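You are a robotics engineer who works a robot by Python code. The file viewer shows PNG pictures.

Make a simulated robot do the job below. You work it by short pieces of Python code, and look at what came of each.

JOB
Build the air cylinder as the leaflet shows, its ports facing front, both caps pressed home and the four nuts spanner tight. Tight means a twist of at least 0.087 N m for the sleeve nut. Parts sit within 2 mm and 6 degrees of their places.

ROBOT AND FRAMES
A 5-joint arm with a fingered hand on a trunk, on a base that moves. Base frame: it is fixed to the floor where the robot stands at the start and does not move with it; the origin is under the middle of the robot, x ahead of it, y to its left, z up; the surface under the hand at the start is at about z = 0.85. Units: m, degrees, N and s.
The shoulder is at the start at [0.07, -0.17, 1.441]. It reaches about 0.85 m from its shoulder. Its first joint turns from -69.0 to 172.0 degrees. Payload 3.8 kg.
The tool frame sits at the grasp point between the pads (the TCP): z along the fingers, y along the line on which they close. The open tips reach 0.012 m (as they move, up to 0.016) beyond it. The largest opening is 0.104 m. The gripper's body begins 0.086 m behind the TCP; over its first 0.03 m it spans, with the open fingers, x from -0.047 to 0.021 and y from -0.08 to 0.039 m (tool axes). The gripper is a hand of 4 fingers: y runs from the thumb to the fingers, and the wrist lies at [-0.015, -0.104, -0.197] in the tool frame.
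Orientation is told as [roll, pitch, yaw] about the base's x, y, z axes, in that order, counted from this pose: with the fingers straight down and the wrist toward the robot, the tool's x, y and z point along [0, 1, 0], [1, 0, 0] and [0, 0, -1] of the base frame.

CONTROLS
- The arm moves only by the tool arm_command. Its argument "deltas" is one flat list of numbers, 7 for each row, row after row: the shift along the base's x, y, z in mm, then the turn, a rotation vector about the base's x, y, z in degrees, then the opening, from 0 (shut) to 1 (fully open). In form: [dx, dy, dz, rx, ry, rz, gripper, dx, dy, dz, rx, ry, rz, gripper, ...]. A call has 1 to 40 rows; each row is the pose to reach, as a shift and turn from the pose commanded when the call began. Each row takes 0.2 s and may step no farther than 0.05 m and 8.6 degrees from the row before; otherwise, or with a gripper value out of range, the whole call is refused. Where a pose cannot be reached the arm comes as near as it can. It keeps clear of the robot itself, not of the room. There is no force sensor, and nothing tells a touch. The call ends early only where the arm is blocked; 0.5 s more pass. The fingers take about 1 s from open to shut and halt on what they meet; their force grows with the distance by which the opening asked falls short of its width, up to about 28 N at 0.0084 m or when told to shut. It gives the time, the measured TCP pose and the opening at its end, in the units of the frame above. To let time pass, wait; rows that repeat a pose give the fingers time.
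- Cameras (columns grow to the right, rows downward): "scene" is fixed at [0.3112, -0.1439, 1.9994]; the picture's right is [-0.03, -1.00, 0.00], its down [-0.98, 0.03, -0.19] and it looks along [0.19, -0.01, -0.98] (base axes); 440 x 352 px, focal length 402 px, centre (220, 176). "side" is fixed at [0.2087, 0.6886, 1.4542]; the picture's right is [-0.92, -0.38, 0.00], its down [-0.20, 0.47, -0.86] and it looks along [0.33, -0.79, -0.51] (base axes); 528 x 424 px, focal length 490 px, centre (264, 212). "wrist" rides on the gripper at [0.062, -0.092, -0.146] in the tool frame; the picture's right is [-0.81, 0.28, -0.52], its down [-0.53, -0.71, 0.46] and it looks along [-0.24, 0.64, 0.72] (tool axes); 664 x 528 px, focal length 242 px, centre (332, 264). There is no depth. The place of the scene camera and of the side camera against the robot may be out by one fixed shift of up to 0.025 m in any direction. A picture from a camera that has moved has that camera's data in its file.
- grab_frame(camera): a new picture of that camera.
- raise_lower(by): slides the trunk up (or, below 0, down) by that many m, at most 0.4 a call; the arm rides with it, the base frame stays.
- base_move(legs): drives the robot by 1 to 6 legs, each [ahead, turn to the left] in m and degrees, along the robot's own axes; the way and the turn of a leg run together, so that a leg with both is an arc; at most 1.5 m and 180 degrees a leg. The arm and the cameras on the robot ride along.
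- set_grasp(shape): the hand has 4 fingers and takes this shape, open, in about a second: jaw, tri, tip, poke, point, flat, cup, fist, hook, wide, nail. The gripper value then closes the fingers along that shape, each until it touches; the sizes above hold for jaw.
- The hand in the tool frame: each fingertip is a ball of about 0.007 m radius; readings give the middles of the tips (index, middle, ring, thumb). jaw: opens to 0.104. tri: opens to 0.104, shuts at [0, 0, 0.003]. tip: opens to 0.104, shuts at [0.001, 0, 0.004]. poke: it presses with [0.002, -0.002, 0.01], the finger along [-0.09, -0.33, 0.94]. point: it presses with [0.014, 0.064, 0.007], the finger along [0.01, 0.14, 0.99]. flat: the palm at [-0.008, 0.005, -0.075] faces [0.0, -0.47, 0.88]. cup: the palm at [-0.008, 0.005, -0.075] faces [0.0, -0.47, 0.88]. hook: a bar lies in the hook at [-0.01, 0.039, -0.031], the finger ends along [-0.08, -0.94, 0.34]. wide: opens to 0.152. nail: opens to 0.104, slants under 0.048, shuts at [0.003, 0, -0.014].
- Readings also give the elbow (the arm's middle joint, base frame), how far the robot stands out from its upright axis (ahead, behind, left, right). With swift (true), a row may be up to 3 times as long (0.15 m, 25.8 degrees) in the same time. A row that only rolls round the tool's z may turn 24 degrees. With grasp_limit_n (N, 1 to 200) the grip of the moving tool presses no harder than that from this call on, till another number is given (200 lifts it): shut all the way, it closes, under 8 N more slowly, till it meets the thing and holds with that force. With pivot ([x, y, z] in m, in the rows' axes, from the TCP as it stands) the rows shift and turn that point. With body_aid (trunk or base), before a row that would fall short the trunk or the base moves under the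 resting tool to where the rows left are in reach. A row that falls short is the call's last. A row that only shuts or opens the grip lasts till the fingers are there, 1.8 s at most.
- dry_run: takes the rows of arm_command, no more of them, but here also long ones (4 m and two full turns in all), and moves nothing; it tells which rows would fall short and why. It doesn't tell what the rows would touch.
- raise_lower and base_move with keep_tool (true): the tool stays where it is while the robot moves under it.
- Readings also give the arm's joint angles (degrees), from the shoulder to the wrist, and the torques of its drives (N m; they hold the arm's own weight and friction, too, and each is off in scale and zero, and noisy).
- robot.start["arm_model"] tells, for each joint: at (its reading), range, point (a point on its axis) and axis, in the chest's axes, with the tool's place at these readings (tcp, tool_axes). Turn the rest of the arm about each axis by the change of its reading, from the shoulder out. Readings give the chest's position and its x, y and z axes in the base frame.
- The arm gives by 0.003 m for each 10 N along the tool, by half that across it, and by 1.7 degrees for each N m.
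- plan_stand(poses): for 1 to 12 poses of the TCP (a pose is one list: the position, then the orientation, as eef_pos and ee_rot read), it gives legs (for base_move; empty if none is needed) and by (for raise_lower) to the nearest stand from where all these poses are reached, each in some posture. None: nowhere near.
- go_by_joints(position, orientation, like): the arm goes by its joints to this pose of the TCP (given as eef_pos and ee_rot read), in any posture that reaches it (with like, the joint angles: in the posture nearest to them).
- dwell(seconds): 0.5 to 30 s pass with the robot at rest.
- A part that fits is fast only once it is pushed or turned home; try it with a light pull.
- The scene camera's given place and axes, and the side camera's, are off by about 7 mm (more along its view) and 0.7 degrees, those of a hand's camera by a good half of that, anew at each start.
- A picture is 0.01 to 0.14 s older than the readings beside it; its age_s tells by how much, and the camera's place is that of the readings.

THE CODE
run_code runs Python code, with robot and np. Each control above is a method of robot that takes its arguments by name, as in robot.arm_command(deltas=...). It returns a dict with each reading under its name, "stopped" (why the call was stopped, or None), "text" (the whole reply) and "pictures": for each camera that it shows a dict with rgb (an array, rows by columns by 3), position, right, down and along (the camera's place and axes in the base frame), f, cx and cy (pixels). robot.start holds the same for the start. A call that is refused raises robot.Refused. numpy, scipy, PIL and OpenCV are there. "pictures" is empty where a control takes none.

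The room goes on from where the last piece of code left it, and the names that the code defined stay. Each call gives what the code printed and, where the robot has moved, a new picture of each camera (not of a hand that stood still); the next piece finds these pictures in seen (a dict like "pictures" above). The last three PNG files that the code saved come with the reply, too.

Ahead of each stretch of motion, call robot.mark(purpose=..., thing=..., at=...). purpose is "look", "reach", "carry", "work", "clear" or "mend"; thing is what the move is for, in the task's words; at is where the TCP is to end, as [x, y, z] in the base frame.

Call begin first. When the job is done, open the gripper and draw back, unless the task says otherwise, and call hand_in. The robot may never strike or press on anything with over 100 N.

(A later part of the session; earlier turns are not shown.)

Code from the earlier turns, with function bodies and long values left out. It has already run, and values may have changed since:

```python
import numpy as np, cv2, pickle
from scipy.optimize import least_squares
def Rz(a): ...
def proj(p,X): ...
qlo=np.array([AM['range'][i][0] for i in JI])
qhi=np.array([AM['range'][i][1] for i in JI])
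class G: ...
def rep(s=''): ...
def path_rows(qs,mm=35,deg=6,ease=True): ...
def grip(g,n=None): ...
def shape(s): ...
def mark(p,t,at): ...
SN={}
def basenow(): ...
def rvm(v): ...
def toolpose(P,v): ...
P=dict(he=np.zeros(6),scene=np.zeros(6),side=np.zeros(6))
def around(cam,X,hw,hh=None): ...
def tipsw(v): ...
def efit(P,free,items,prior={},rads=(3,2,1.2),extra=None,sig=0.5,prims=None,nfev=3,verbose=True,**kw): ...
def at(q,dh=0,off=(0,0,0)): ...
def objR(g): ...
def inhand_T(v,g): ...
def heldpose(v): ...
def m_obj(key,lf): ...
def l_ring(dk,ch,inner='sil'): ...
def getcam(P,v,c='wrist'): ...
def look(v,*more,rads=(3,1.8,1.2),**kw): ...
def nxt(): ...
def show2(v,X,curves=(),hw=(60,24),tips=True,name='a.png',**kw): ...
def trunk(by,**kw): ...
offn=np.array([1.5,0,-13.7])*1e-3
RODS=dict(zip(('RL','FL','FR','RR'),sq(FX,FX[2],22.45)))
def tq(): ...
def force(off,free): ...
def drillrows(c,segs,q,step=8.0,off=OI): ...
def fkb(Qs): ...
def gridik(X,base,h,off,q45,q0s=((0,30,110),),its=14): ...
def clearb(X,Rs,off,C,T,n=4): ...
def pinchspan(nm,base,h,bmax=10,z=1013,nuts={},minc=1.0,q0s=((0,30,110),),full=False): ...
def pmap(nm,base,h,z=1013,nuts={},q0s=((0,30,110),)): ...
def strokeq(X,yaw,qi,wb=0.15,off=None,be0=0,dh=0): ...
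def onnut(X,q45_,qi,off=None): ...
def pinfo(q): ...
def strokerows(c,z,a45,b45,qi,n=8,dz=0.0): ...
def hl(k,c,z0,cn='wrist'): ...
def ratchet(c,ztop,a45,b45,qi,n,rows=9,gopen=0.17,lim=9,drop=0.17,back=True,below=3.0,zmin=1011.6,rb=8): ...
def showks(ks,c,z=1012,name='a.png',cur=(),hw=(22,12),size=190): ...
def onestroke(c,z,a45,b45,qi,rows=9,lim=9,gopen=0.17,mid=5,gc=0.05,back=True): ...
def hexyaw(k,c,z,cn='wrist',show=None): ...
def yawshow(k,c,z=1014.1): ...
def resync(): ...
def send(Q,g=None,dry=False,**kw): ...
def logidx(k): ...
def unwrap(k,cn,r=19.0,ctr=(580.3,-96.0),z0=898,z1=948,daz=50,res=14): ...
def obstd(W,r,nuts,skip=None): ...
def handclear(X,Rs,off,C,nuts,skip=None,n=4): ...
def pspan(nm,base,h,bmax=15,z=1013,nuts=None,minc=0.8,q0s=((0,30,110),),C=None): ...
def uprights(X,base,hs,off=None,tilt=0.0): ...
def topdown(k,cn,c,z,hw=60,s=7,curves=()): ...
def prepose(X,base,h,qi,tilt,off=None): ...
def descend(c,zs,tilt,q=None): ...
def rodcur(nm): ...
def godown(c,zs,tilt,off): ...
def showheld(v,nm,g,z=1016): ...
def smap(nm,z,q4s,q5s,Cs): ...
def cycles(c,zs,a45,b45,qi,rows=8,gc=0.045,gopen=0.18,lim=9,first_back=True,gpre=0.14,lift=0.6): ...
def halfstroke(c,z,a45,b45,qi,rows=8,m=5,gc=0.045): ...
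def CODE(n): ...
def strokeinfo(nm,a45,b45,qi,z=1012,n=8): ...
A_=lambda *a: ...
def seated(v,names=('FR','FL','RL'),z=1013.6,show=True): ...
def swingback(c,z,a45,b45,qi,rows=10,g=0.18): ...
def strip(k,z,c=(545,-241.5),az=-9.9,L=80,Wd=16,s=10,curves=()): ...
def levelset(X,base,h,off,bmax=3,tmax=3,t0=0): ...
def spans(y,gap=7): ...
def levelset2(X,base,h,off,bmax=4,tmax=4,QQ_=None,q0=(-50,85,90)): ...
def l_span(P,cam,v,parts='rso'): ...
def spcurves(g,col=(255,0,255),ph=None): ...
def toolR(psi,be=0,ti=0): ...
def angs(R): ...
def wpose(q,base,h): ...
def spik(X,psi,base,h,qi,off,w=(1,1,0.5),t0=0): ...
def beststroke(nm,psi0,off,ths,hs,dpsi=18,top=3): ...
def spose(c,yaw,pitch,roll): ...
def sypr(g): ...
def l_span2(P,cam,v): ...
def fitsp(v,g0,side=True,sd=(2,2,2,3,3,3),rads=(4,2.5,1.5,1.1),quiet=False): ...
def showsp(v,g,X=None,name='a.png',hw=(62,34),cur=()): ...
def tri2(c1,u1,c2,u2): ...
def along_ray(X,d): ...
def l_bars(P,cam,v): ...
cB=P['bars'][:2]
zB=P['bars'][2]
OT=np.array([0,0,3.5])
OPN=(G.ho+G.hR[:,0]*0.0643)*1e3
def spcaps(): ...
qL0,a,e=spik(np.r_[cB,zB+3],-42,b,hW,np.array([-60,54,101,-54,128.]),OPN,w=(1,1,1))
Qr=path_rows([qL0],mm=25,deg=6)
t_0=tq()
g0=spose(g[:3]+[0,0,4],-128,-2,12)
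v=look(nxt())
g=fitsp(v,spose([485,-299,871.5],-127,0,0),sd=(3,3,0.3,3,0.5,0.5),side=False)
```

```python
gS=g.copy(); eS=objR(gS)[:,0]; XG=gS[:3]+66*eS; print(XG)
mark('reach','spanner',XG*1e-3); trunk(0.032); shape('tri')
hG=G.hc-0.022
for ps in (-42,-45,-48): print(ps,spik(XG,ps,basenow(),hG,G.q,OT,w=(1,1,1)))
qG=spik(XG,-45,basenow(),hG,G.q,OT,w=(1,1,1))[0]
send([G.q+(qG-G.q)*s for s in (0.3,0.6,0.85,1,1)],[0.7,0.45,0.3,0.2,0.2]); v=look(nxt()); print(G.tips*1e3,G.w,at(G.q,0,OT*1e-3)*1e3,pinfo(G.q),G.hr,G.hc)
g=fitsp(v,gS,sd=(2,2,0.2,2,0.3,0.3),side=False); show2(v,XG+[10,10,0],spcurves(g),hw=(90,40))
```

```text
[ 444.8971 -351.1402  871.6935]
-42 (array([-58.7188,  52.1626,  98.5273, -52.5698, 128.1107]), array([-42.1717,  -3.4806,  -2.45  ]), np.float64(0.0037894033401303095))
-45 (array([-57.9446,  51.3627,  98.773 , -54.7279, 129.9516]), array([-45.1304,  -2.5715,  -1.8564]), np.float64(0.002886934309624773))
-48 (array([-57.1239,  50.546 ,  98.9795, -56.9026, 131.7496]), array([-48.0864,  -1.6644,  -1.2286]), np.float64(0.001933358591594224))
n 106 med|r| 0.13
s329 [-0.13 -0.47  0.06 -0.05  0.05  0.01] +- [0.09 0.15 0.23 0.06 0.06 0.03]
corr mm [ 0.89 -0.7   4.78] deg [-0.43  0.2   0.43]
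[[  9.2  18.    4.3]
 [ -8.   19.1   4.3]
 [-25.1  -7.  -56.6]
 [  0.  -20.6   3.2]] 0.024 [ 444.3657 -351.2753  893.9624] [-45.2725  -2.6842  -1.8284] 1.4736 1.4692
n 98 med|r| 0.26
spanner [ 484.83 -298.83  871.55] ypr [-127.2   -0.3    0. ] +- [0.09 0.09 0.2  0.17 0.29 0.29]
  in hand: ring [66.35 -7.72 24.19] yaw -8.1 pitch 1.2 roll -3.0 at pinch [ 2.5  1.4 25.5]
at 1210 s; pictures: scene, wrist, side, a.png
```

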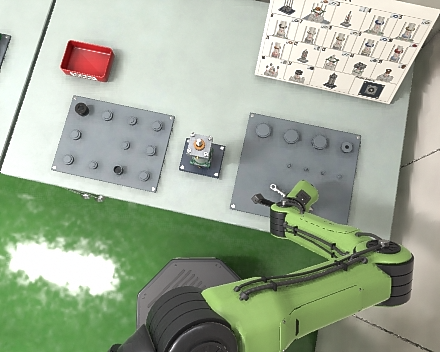

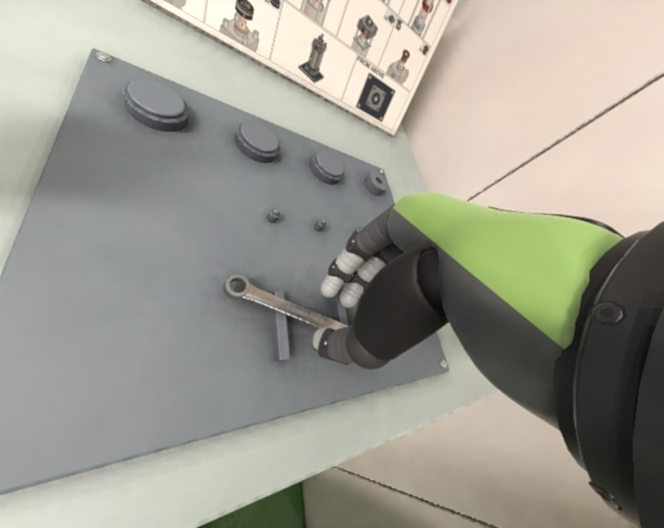

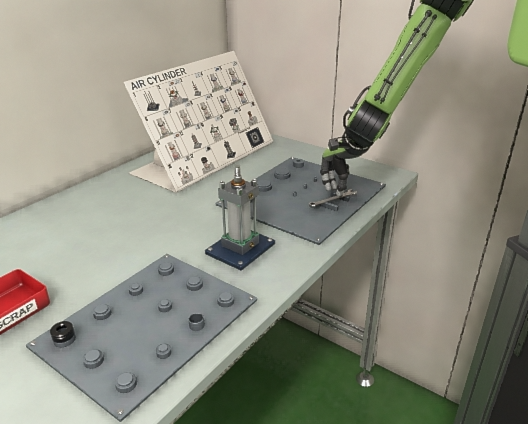

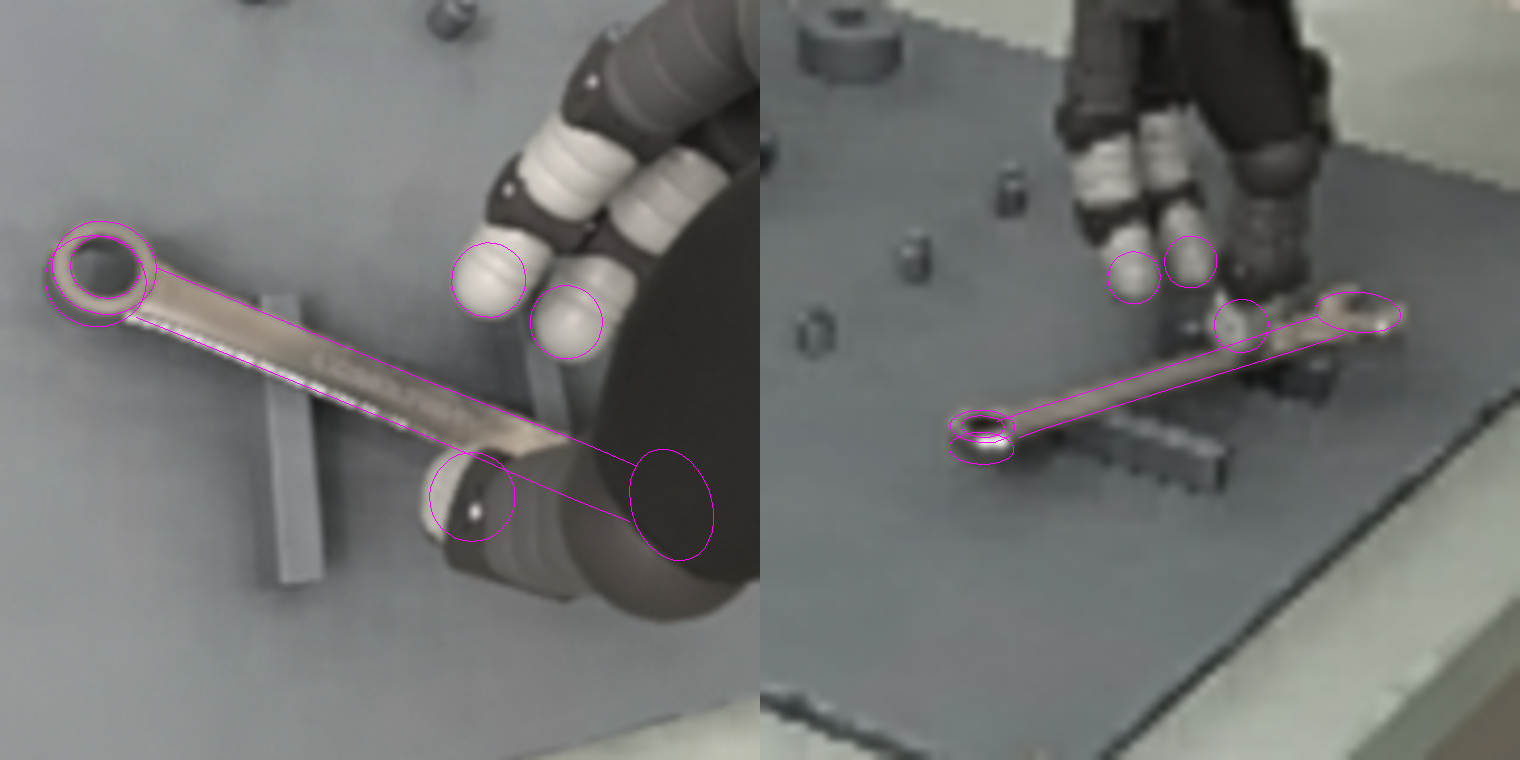

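```python
trunk((871.8-at(G.q,0,OT*1e-3)[2]*1e3)*1e-3); v=look(nxt()); print(G.tips*1e3,G.w,at(G.q,0,OT*1e-3)*1e3,pinfo(G.q)); print(tipsw(v)*1e3)
g=fitsp(v,gS,sd=(2,2,0.2,2,0.3,0.3),side=False); show2(v,XG+[10,10,0],spcurves(g),hw=(90,40))
```

```text
n 98 med|r| 0.07
s330 [ 0.12  0.07 -0.27 -0.06  0.06  0.03] +- [0.08 0.13 0.27 0.05 0.07 0.03]
corr mm [ 1.52 -0.06  4.93] deg [-0.45  0.18  0.52]
[[  8.3  17.7   3.6]
 [ -8.8  16.4   2.9]
 [-24.8  -7.2 -54.5]
 [ -0.2 -18.3   3.3]] 0.0191 [ 444.9825 -350.5877  871.9489] [-45.185   -2.6538  -1.8331]
[[ 463.3152 -357.2736  870.7643]
 [ 450.3322 -368.4238  872.0698]
 [ 425.5634 -363.5786  930.9829]
 [ 431.9676 -337.763   873.0023]]
n 93 med|r| 0.25
spanner [ 484.92 -299.03  871.52] ypr [-127.3   -0.3    0. ] +- [0.1  0.1  0.2  0.19 0.29 0.29]
  in hand: ring [64.67 -8.4   2.25] yaw -7.9 pitch 1.2 roll -2.9 at pinch [2.5 0.2 3.6]
at 1211 s; pictures: scene, wrist, side, a.png
```

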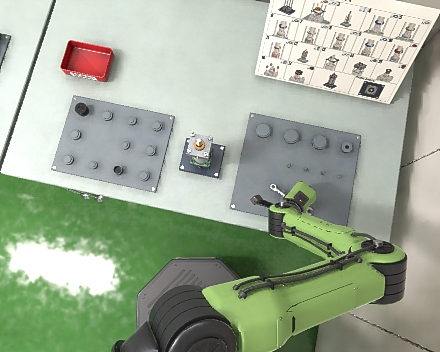

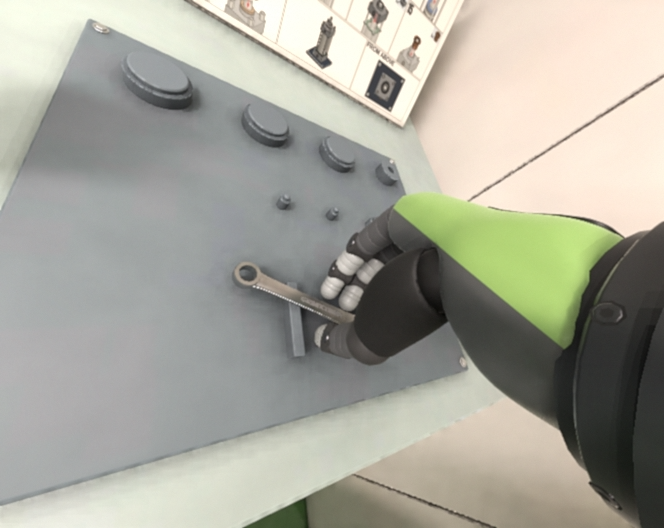

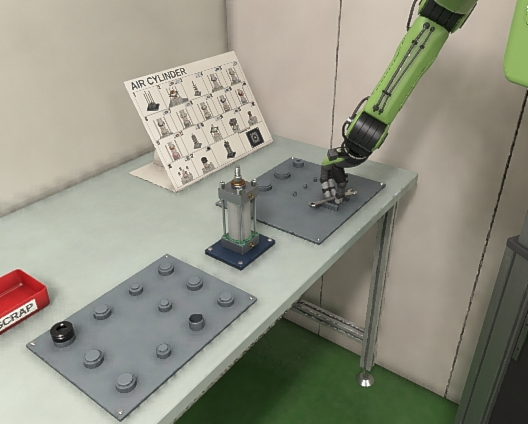

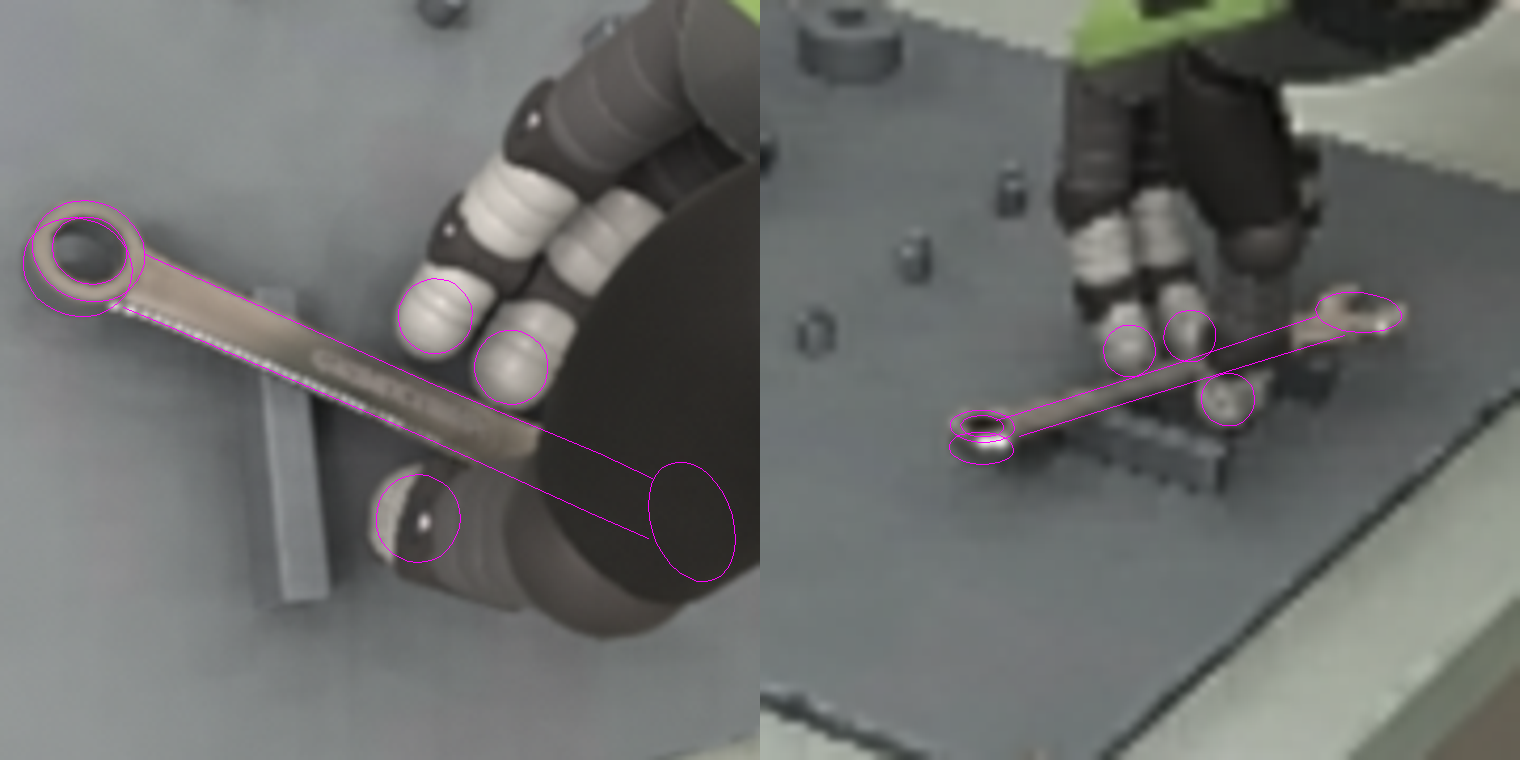

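```python
grip(0.0,7); v=look(nxt()); print(G.tips[[0,1,3]]*1e3,G.w)
g=fitsp(v,spose(XG+65*np.array([np.cos(np.radians(48)),np.sin(np.radians(48)),0]),-132,0,0),sd=(3,3,1,4,4,1),side=False,rads=(7,4,2.5,1.5,1.1)); showsp(v,g)
```

```text
n 98 med|r| 0.08
s331 [ 0.28  0.32 -0.26 -0.08  0.04  0.01] +- [0.08 0.13 0.27 0.05 0.07 0.03]
corr mm [ 1.24 -0.69  4.52] deg [-0.39  0.19  0.46]
[[  9.6   9.4   3.9]
 [ -9.1  11.9   4.2]
 [ -0.2 -12.1   3.1]] 0.006
n 83 med|r| 0.15
spanner [ 486.67 -300.92  871.03] ypr [-130.8   -1.2    0.4] +- [0.32 0.34 0.81 0.68 1.32 0.87]
  in hand: ring [65.18 -6.13  2.25] yaw -4.4 pitch 0.4 roll -3.3 at pinch [ 2.5 -1.3  2.7]
at 1212 s; pictures: scene, wrist, side, a.png
```

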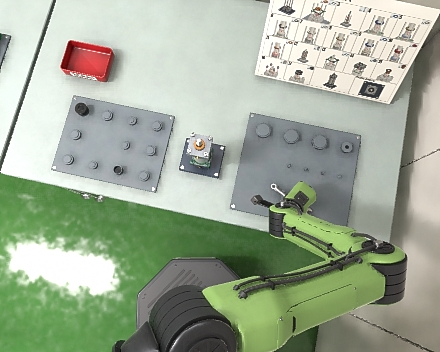

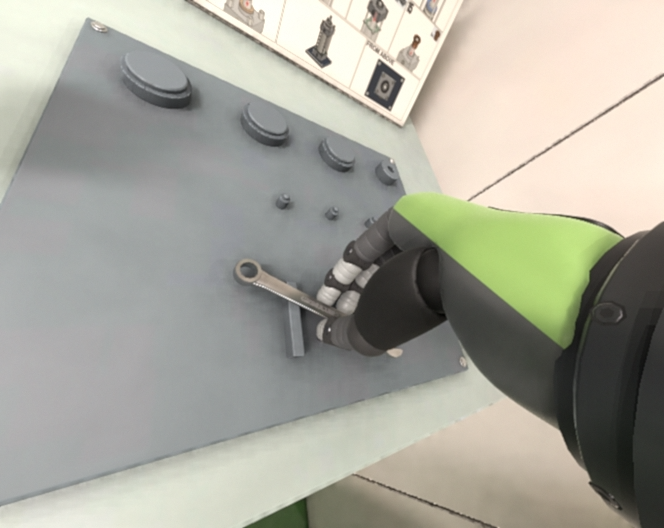

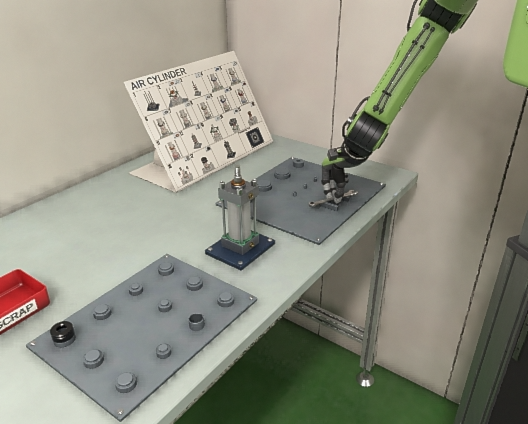

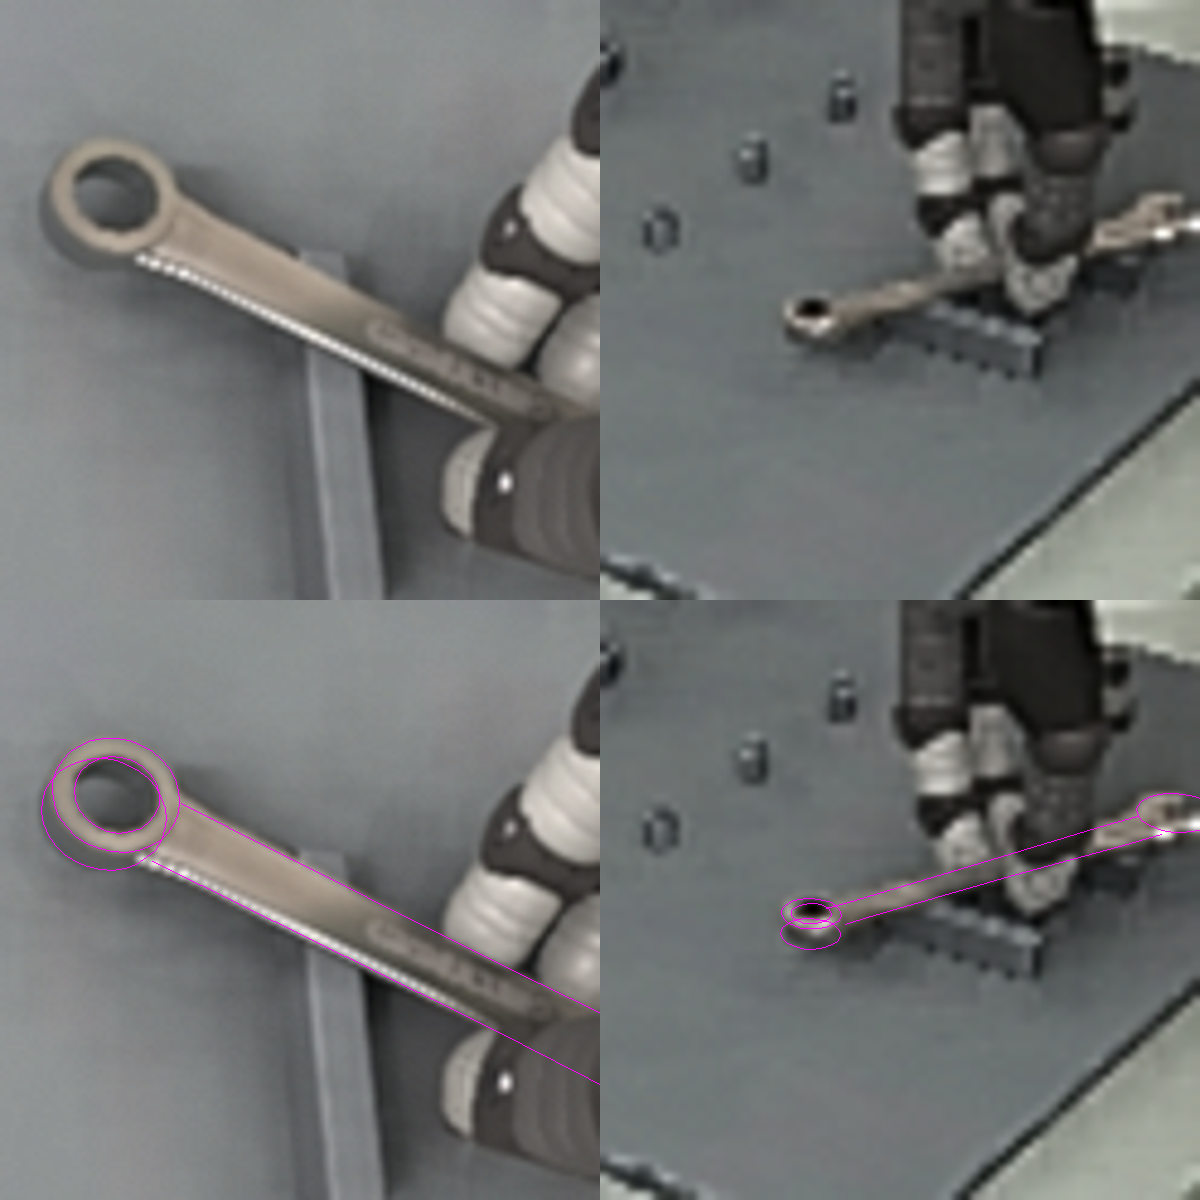

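```python
G.ho,G.hR=inhand_T(v,g); grip(0.0,14); print(G.tips[[0,1,3]]*1e3,G.w)
mark('carry','spanner',np.r_[RODS['FR'],1010]*1e-3); trunk(1.4845-G.hc); v=look(nxt()); print(G.tips[[0,1,3]]*1e3,G.w)
g=fitsp(v,heldpose(v),sd=(3,3,2,4,6,3),rads=(6,4,2.5,1.5,1.1)); showsp(v,g)
```

```text
[[ 7.9  7.   2.6]
 [-8.4  4.3  2.4]
 [-0.2 -1.6  0.7]] 0.003
n 108 med|r| 0.09
s332 [ 0.2   0.15  0.33 -0.04  0.05 -0.04] +- [0.1  0.15 0.22 0.06 0.06 0.03]
corr mm [ 1.33 -0.5   2.48] deg [-0.34  0.18  0.44]
[[ 7.9  7.   2.6]
 [-8.4  4.3  2.4]
 [-0.2 -1.6  0.7]] 0.0029
n 48 med|r| 0.47
spanner [ 486.62 -302.29  908.02] ypr [-137.4   -6.6    6.4] +- [0.59 0.59 1.18 0.67 1.86 2.24]
  in hand: ring [63.91 -5.3   0.73] yaw 2.4 pitch -4.7 roll -9.1 at pinch [ 2.5 -7.9 -4.3]
at 1214 s; pictures: scene, wrist, side, a.png
```

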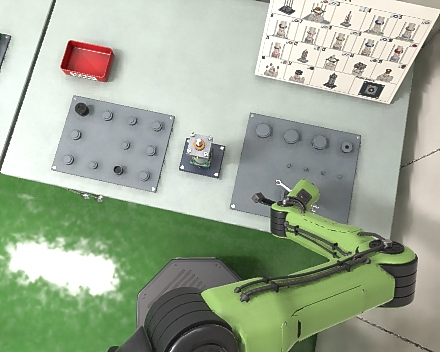

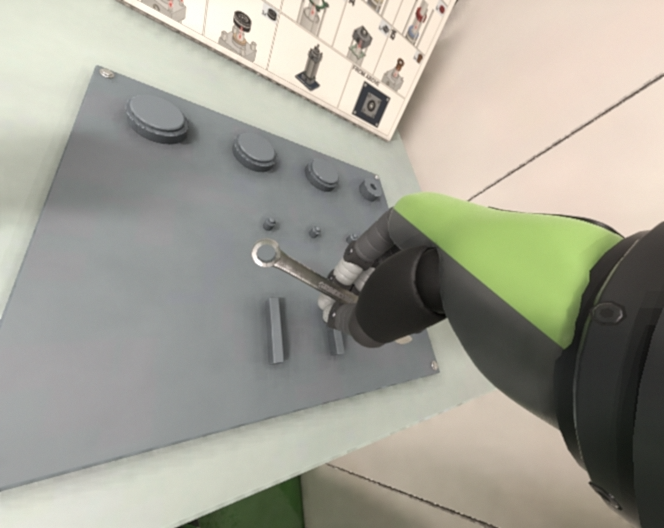

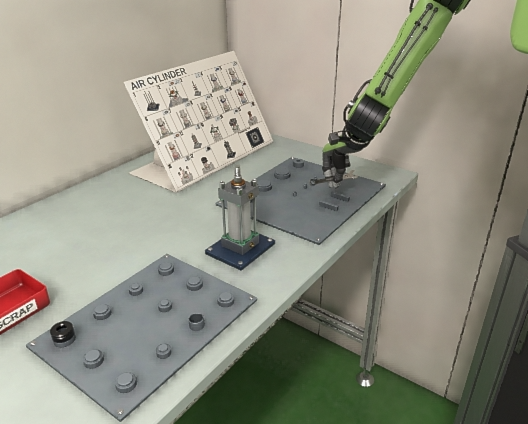

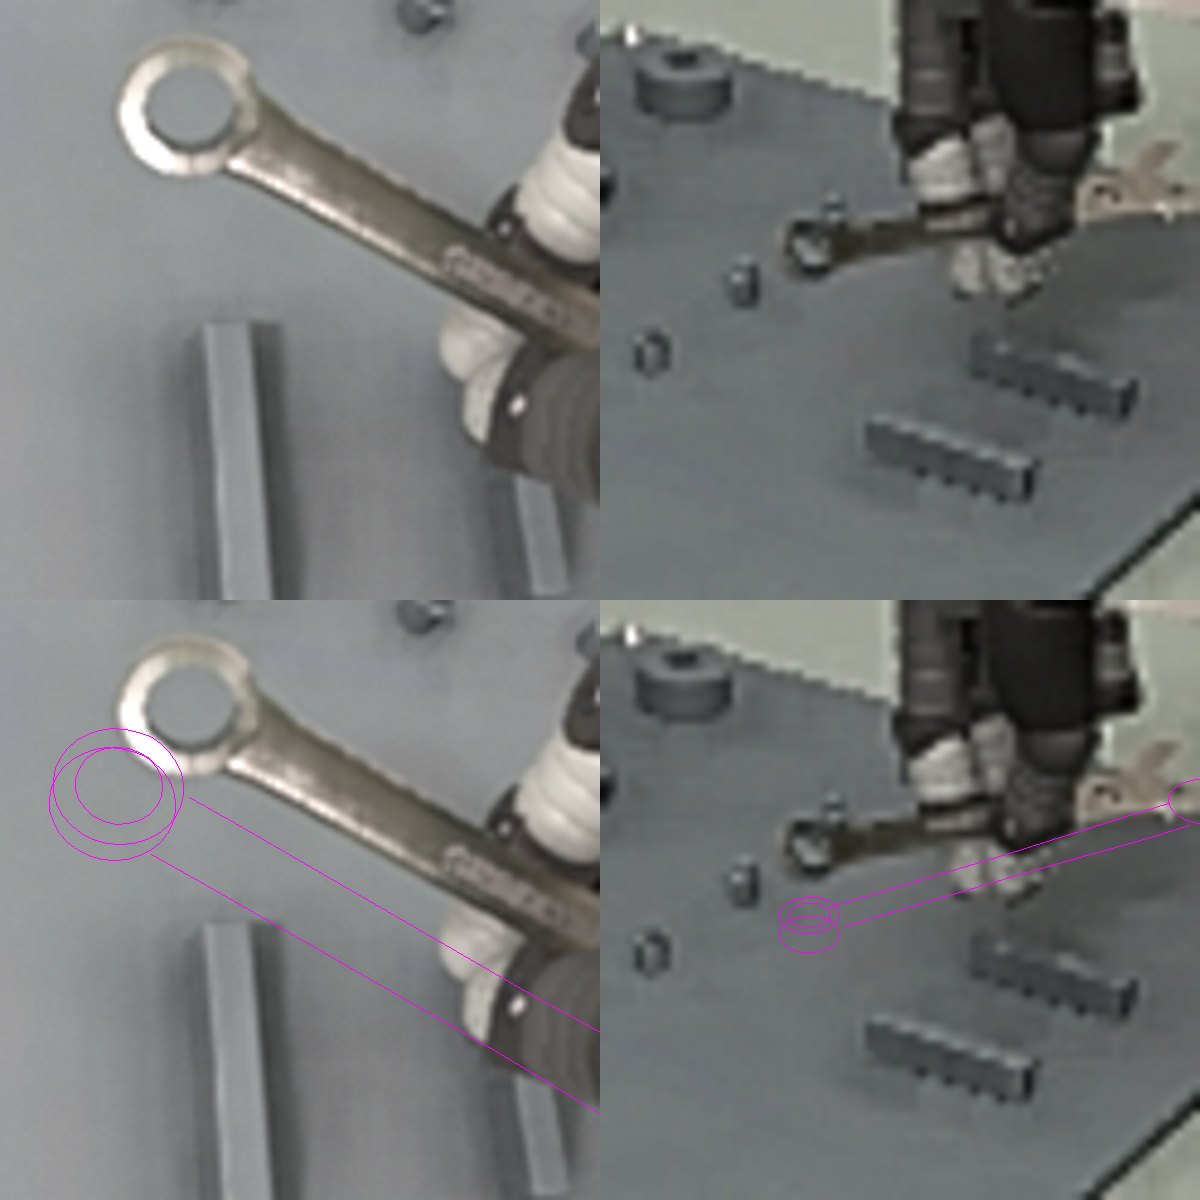

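```python
v='s332'; cam=getcam(P,v); cs=getcam(P,v,'side'); p,R=toolpose(P,v)
u0=around(cam,(g[:3]+objR(g)[:,0]*28)*1e-3,62); 
Xr=tri2(cam,(265.5,254.3),cs,proj(cs,np.array([0.4866,-0.3023,0.908]))+[0.2,-8.6]); print(Xr,R.T@(Xr-p*1e3))
g=fitsp(v,spose(Xr,-131,-1,40),sd=(3,3,3,4,10,4),rads=(6,4,2.5,1.5,1.1)); showsp(v,g); gC_=g.copy()
for ks,dk in ((('s112','s113','s115'),'d_white2'),(('s141','s142','s143'),'d_blue'),(('s160','s161','s162'),'d_org')):
    for k in ks:
        p,R=toolpose(P,k); o=(p+R@np.array([2,-1,-9])*1e-3)*1e3; z=-R[:,2]; ax_=np.cross([0,0,1],z); s=np.linalg.norm(ax_); t=ax_/(s+1e-12)*np.degrees(np.arctan2(s,z[2]))
        P['t5']=np.r_[o,t[:2]]
        try:
            efit(P,['t5'],[(k,c,m_obj('t5',l_ring(dk,None,'far'))) for c in ('wrist','side')],prior={'t5':(P['t5'].copy(),[2,2,2,10,10])},rads=(4,2.5,1.5,1.1),verbose=False)
            n=R.T@rvm(np.r_[P['t5'][3:],0])[:,2]; print(k,P[dk].round(1),(R.T@(P['t5'][:3]-p*1e3)).round(1),'normal x,y deg',np.degrees(np.arcsin(n[:2])).round(1),(SN[k]['tips'][[0,3],1:]*1e3).round(1).ravel())
        except Exception as e: print(k,e)
```

```text
[ 487.8647 -305.0652  929.1302] [ 62.1934  -3.4598 -20.4433]
n 145 med|r| 0.28
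spanner [ 489.31 -306.64  927.4 ] ypr [-129.     4.2   40.2] +- [0.23 0.27 0.55 0.31 1.44 1.51]
  in hand: ring [ 62.17  -1.25 -18.82] yaw -6.5 pitch 5.6 roll -42.9 at pinch [  2.5   5.5 -12.9]
s112 [19.2 12.3  5.7] [ 1.9 -1.3 -9.6] normal x,y deg [1.  2.1] [ 23.4 -12.6 -24.4 -14.6]
s113 [19.2 12.3  5.7] [ 1.7 -1.  -8.5] normal x,y deg [3.1 4.7] [ 23.4 -12.6 -24.4 -14.6]
s115 [19.2 12.3  5.7] [ 1.8 -1.1 -8.6] normal x,y deg [2.9 3.1] [ 23.4 -13.8 -24.4 -14.6]
s141 [19.2 12.5  4.6] [ 1.9 -1.5 -7.8] normal x,y deg [0.8 1.6] [ 22.3 -13.5 -26.  -14.6]
s142 [19.2 12.5  4.6] [ 1.  -1.2 -7.2] normal x,y deg [2.6 1.1] [ 22.3 -13.5 -26.  -14.6]
s143 [19.2 12.5  4.6] [ 1.3 -1.9 -7.8] normal x,y deg [0.1 1. ] [ 22.3 -13.5 -26.  -14.6]
s160 [16.   8.3  3.6] [ 1.8 -1.4 -8.5] normal x,y deg [-18.5  -1.3] [ 20.2 -13.2 -21.9 -15.4]
s161 [16.   8.3  3.6] [ 1.8 -1.7 -8.2] normal x,y deg [-19.2   1.3] [ 20.2 -13.2 -21.9 -15.4]
s162 [16.   8.3  3.6] [ 1.1 -1.  -6.9] normal x,y deg [-18.7   0.5] [ 20.2 -13.2 -21.9 -15.4]
at 1214 s; pictures: a.png
```

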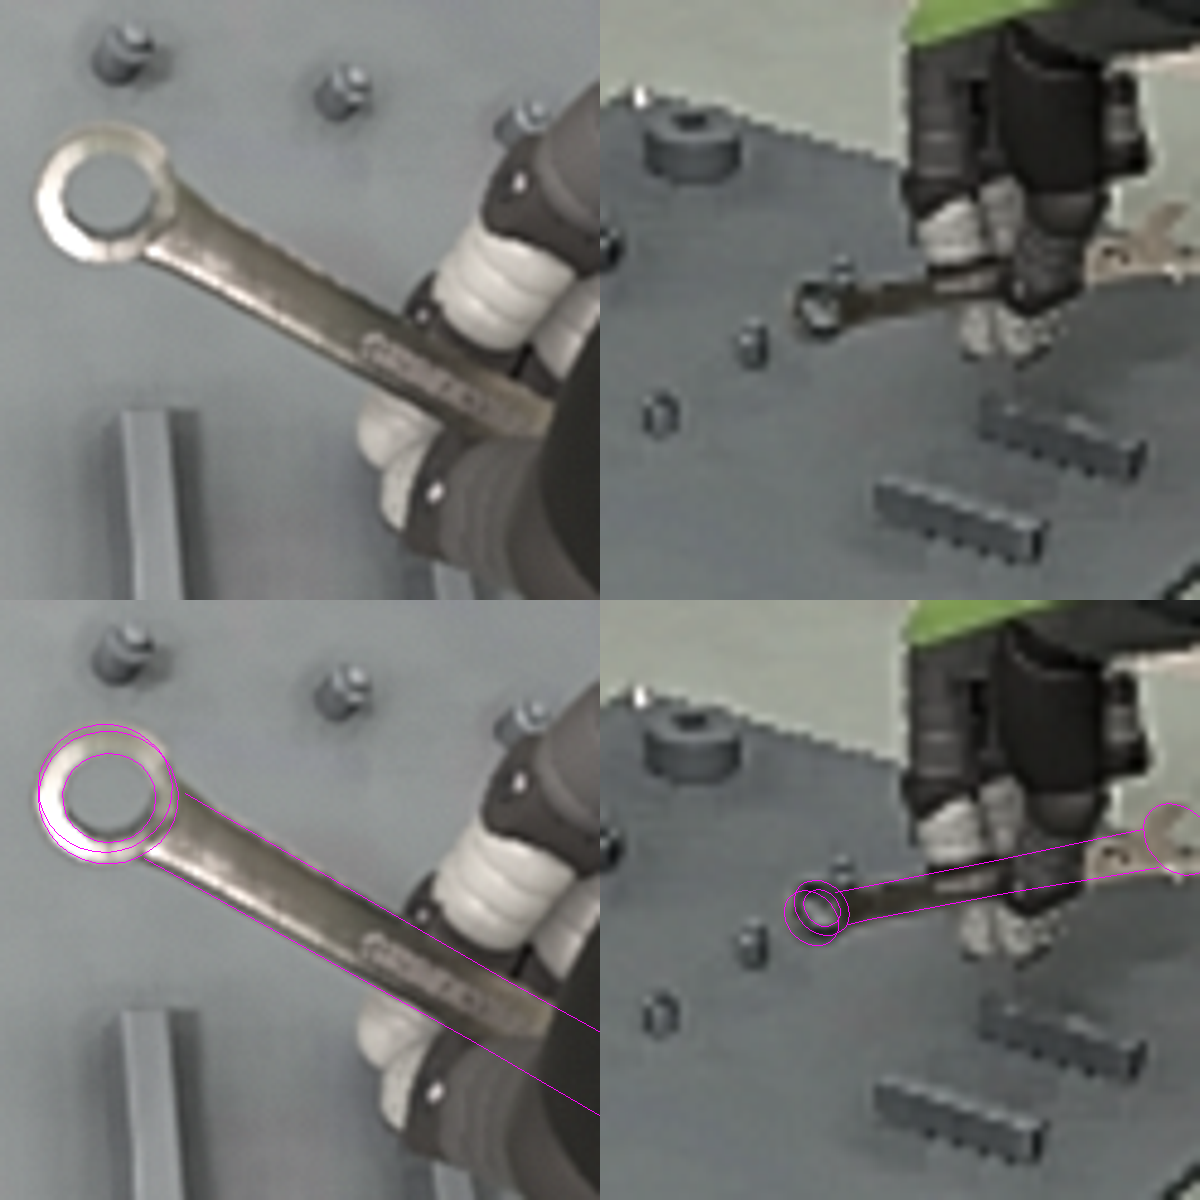

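```python
def spik(X,psi,base,h,qi,off,w=(1,1,0.5),t0=0,b0=0):
    """tool point off at X, yaw psi; the least roll and pitch error"""
    def f(q):
        p,R=wpose(q,base,h); a=angs(R); return np.r_[10*(p+R@off-X),w[0]*3*((a[0]-psi+180)%360-180),w[1]*(a[1]-b0),w[2]*(a[2]-t0)]
    s=least_squares(f,np.clip(qi,qlo+2.1,qhi-2.1),bounds=(qlo+2,qhi-2),max_nfev=40); p,R=wpose(s.x,base,h); return s.x,angs(R),np.linalg.norm(p+R@off-X)
b=basenow(); XB=np.r_[cB+[0.5,0],871.7]
for h in (1.39,1.40,1.41,1.42,1.44):
    print(h,[(lambda r:(r[0].round().astype(int).tolist(),r[1].round(1).tolist()))(spik(XB,ps,b,h,G.q,OT,w=(1,1,0.3),b0=2.4)) for ps in (-42,-46,-50)])
for th in (38,34):
  for h in (1.37,1.385,1.40):
    print(th,h,[(lambda r:(r[0].round().astype(int).tolist(),r[1].round(1).tolist()))(spik(XB,ps,np.r_[b[:2],th],h,G.q,OT,w=(1,1,0.3),b0=2.4)) for ps in (-38,-42,-46)])
```

```text
1.39 [([-64, 60, 112, -73, 133], [-42.0, 5.1, -9.5]), ([-64, 59, 112, -74, 137], [-46.0, 5.7, -6.7]), ([-64, 59, 112, -74, 142], [-50.0, 6.0, -3.8])]
1.4 [([-64, 59, 110, -69, 133], [-42.0, 3.1, -7.8]), ([-64, 59, 110, -69, 138], [-46.0, 3.6, -5.1]), ([-64, 58, 110, -70, 142], [-50.0, 3.8, -2.4])]
1.41 [([-63, 58, 108, -66, 132], [-42.1, 1.5, -6.8]), ([-63, 58, 108, -66, 137], [-46.0, 1.9, -4.2]), ([-63, 57, 108, -66, 141], [-50.0, 2.2, -1.6])]
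1.42 [([-60, 55, 106, -65, 128], [-42.1, 1.3, -7.5]), ([-60, 55, 106, -66, 133], [-46.0, 1.8, -5.0]), ([-60, 54, 106, -66, 137], [-50.0, 2.1, -2.5])]
1.44 [([-55, 50, 101, -65, 121], [-42.1, 0.6, -9.0]), ([-55, 50, 101, -65, 125], [-46.1, 1.3, -6.7]), ([-55, 50, 101, -66, 130], [-50.0, 1.8, -4.3])]
38 1.37 [([-64, 66, 117, -73, 130], [-38.0, 4.2, -9.1]), ([-64, 66, 117, -74, 134], [-42.0, 4.8, -6.4]), ([-64, 65, 117, -74, 139], [-46.0, 5.2, -3.6])]
38 1.385 [([-64, 65, 114, -67, 130], [-38.1, 1.5, -6.7]), ([-64, 65, 114, -67, 135], [-42.0, 1.9, -4.1]), ([-64, 64, 114, -68, 139], [-46.0, 2.2, -1.6])]
38 1.4 [([-59, 60, 111, -67, 123], [-38.1, 1.0, -7.7]), ([-59, 59, 111, -67, 127], [-42.0, 1.5, -5.3]), ([-59, 59, 111, -68, 131], [-46.0, 2.0, -3.0])]
34 1.37 [([-63, 69, 117, -68, 131], [-38.0, 1.8, -4.7]), ([-63, 68, 117, -69, 135], [-42.0, 2.1, -2.3]), ([-62, 67, 117, -69, 138], [-46.0, 2.4, 0.1])]
34 1.385 [([-58, 62, 114, -68, 122], [-38.0, 1.3, -5.8]), ([-57, 62, 114, -69, 126], [-42.0, 1.8, -3.6]), ([-57, 61, 114, -70, 129], [-46.0, 2.2, -1.4])]
34 1.4 [([-53, 57, 111, -67, 115], [-38.1, 0.6, -6.8]), ([-53, 57, 111, -68, 119], [-42.0, 1.2, -4.9]), ([-52, 56, 111, -70, 122], [-46.0, 1.8, -3.0])]
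at 1214 s; pictures: none, as the robot has not moved
```

```python
G.dp=np.array([1.3,-0.5,4.5])*1e-3; hG=1.412
qG,a,e=spik(XB,-46.5,b,hG,G.q,OT,w=(1,1,0.3),b0=2.4); print(qG,a,e)
mark('mend','spanner',XB*1e-3); send(path_rows([qG],mm=20,deg=4),0.0); trunk(hG+0.012-G.hc); v=look(nxt()); print(at(G.q,0,OT*1e-3)*1e3,pinfo(G.q),G.tips[[0,1,3]]*1e3)
G.ho,G.hR=inhand_T('s332',gC_); g=fitsp(v,heldpose(v),sd=(3,3,3,4,10,4),rads=(6,4,2.5,1.5,1.1)); showsp(v,g)
def crossings(g):
    Rb=Rz(P['bars'][3]); o=Rb.T@(g[:3]-P['bars'][:3]); e=Rb.T@objR(g)[:,0]
    return [(round((s*28-o[1])/e[1],1),round(o[0]+e[0]*(s*28-o[1])/e[1],1)) for s in (1,-1)]
print(crossings(g))
```

```text
[-61.9887  56.3392 107.099  -65.8467 135.4969] [-46.5315   1.9134  -4.1595] 0.0006603390608563809
n 98 med|r| 0.07
s333 [-0.21  0.13 -0.08 -0.06  0.09 -0.07] +- [0.07 0.13 0.23 0.06 0.06 0.03]
corr mm [ 1.42 -0.43  2.43] deg [-0.5   0.27  0.49]
[ 444.8722 -349.7338  881.6274] [-46.4738   1.9693  -4.3286] [[ 7.9  7.   2.6]
 [-8.4  4.3  2.4]
 [-0.2 -1.6  0.7]]
n 143 med|r| 0.18
spanner [ 490.17 -304.85  898.6 ] ypr [-130.4    0.5   45. ] +- [0.26 0.35 0.57 0.3  1.47 1.54]
  in hand: ring [ 62.29  -0.76 -18.27] yaw -6.0 pitch 5.0 roll -43.3 at pinch [  2.5   5.6 -13. ]
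[(np.float64(29.8), np.float64(20.5)), (np.float64(92.4), np.float64(-7.5))]
at 1216 s; pictures: scene, wrist, side, a.png
```

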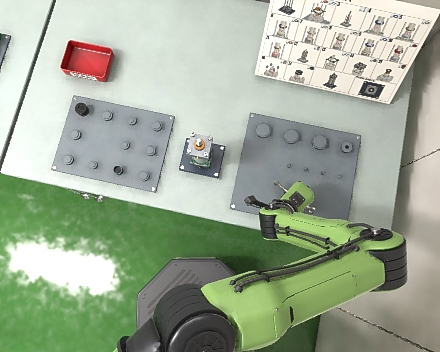

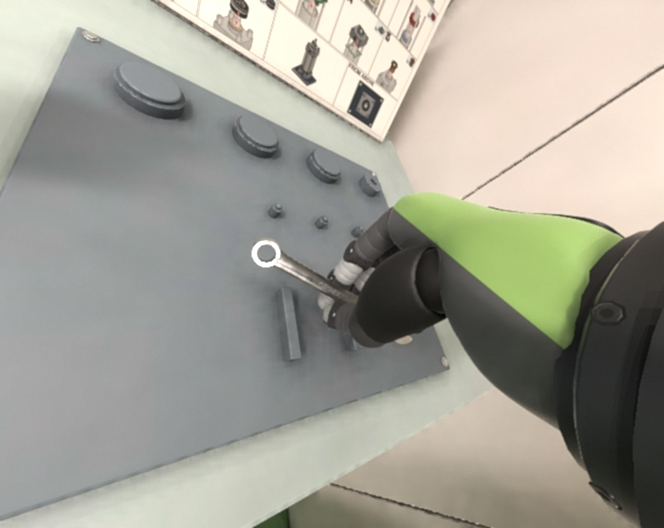

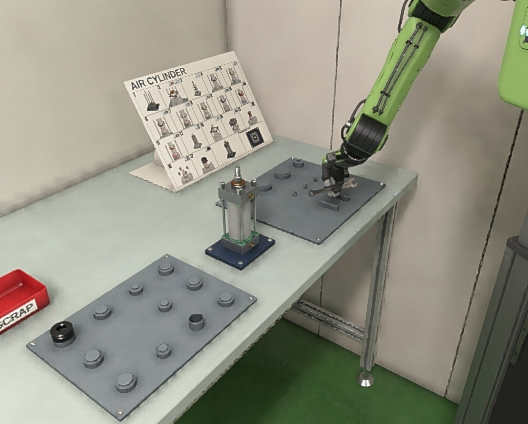

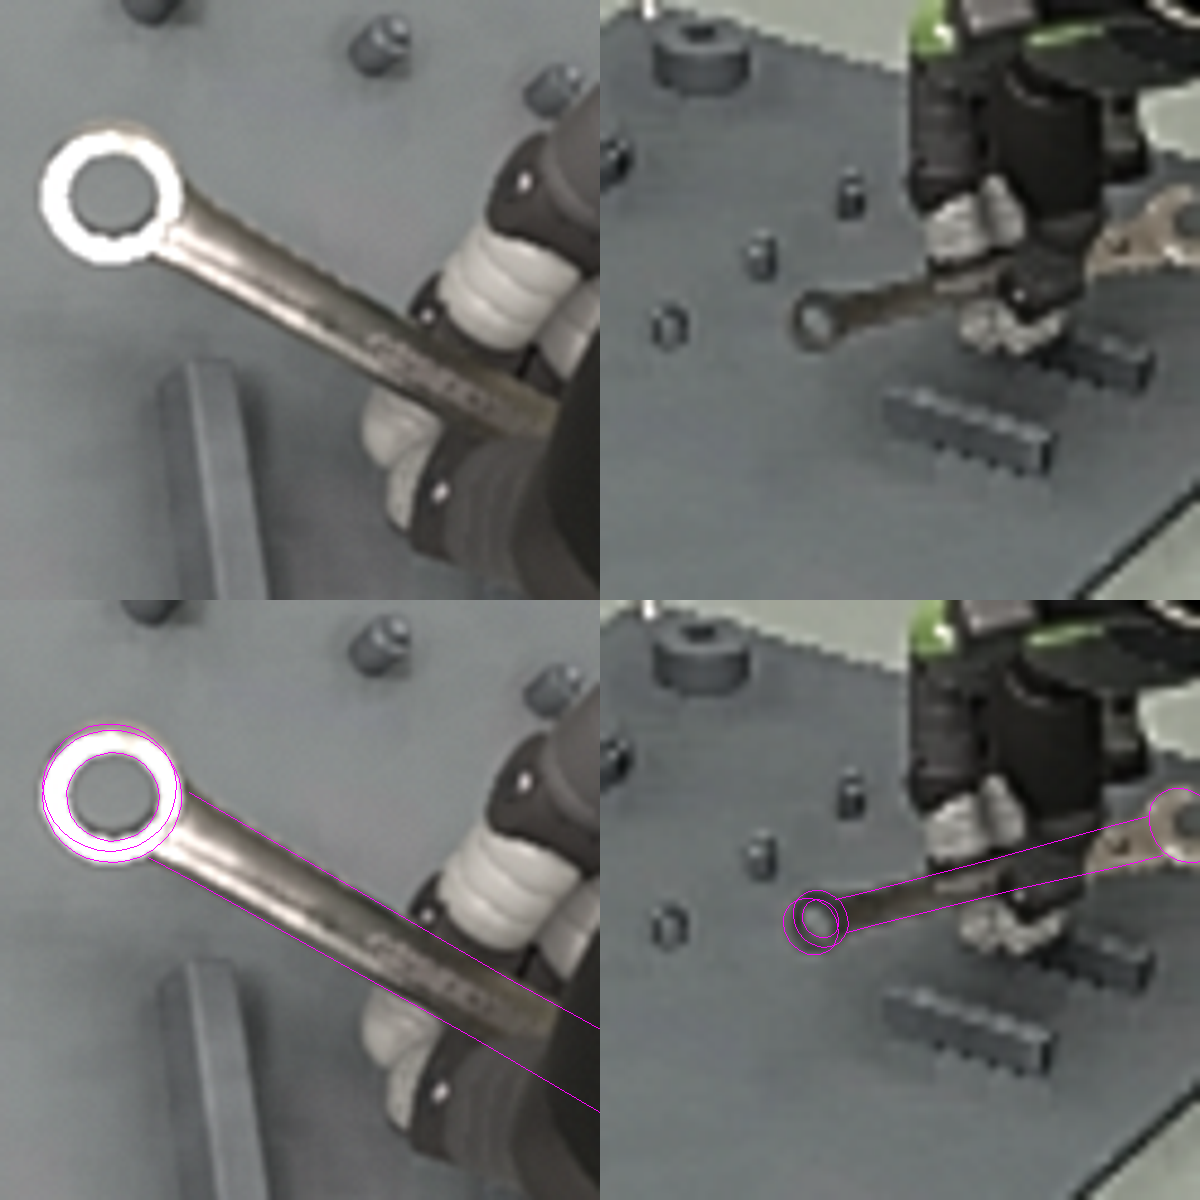

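```python
trunk((867.6-at(G.q,0,OT*1e-3)[2]*1e3)*1e-3)
send([G.q.copy()]*5,[0.04,0.08,0.12,0.16,0.19]); v=look(nxt()); print(at(G.q,0,OT*1e-3)*1e3,G.tips[[0,1,3]]*1e3,G.w)
g=fitsp(v,spose(XB+62*np.array([np.cos(np.radians(48)),np.sin(np.radians(48)),0]),-132,0,0),sd=(4,4,0.5,5,1,0.5),side=False,rads=(10,6,4,2.5,1.5,1.1)); showsp(v,g); print(crossings(g))
```

```text
n 96 med|r| 0.09
s334 [-0.29 -0.37 -0.35  0.02  0.07 -0.07] +- [0.06 0.12 0.22 0.06 0.06 0.03]
corr mm [ 0.85 -0.3   2.83] deg [-0.47  0.3   0.45]
[ 444.2821 -349.5977  868.0023] [[  8.7  17.1   4.4]
 [ -8.   16.1   2.9]
 [ -0.6 -16.9   2.9]] 0.0198
n 78 med|r| 0.27
spanner [ 482.6  -299.69  872.45] ypr [-126.3   -2.2    2.2] +- [0.21 0.26 0.46 0.46 0.83 0.49]
  in hand: ring [61.61 -9.69 -5.96] yaw -10.3 pitch 2.4 roll -1.1 at pinch [ 2.5  1.  -3.5]
[(np.float64(32.3), np.float64(12.9)), (np.float64(92.9), np.float64(-10.2))]
at 1219 s; pictures: scene, wrist, side, a.png
```

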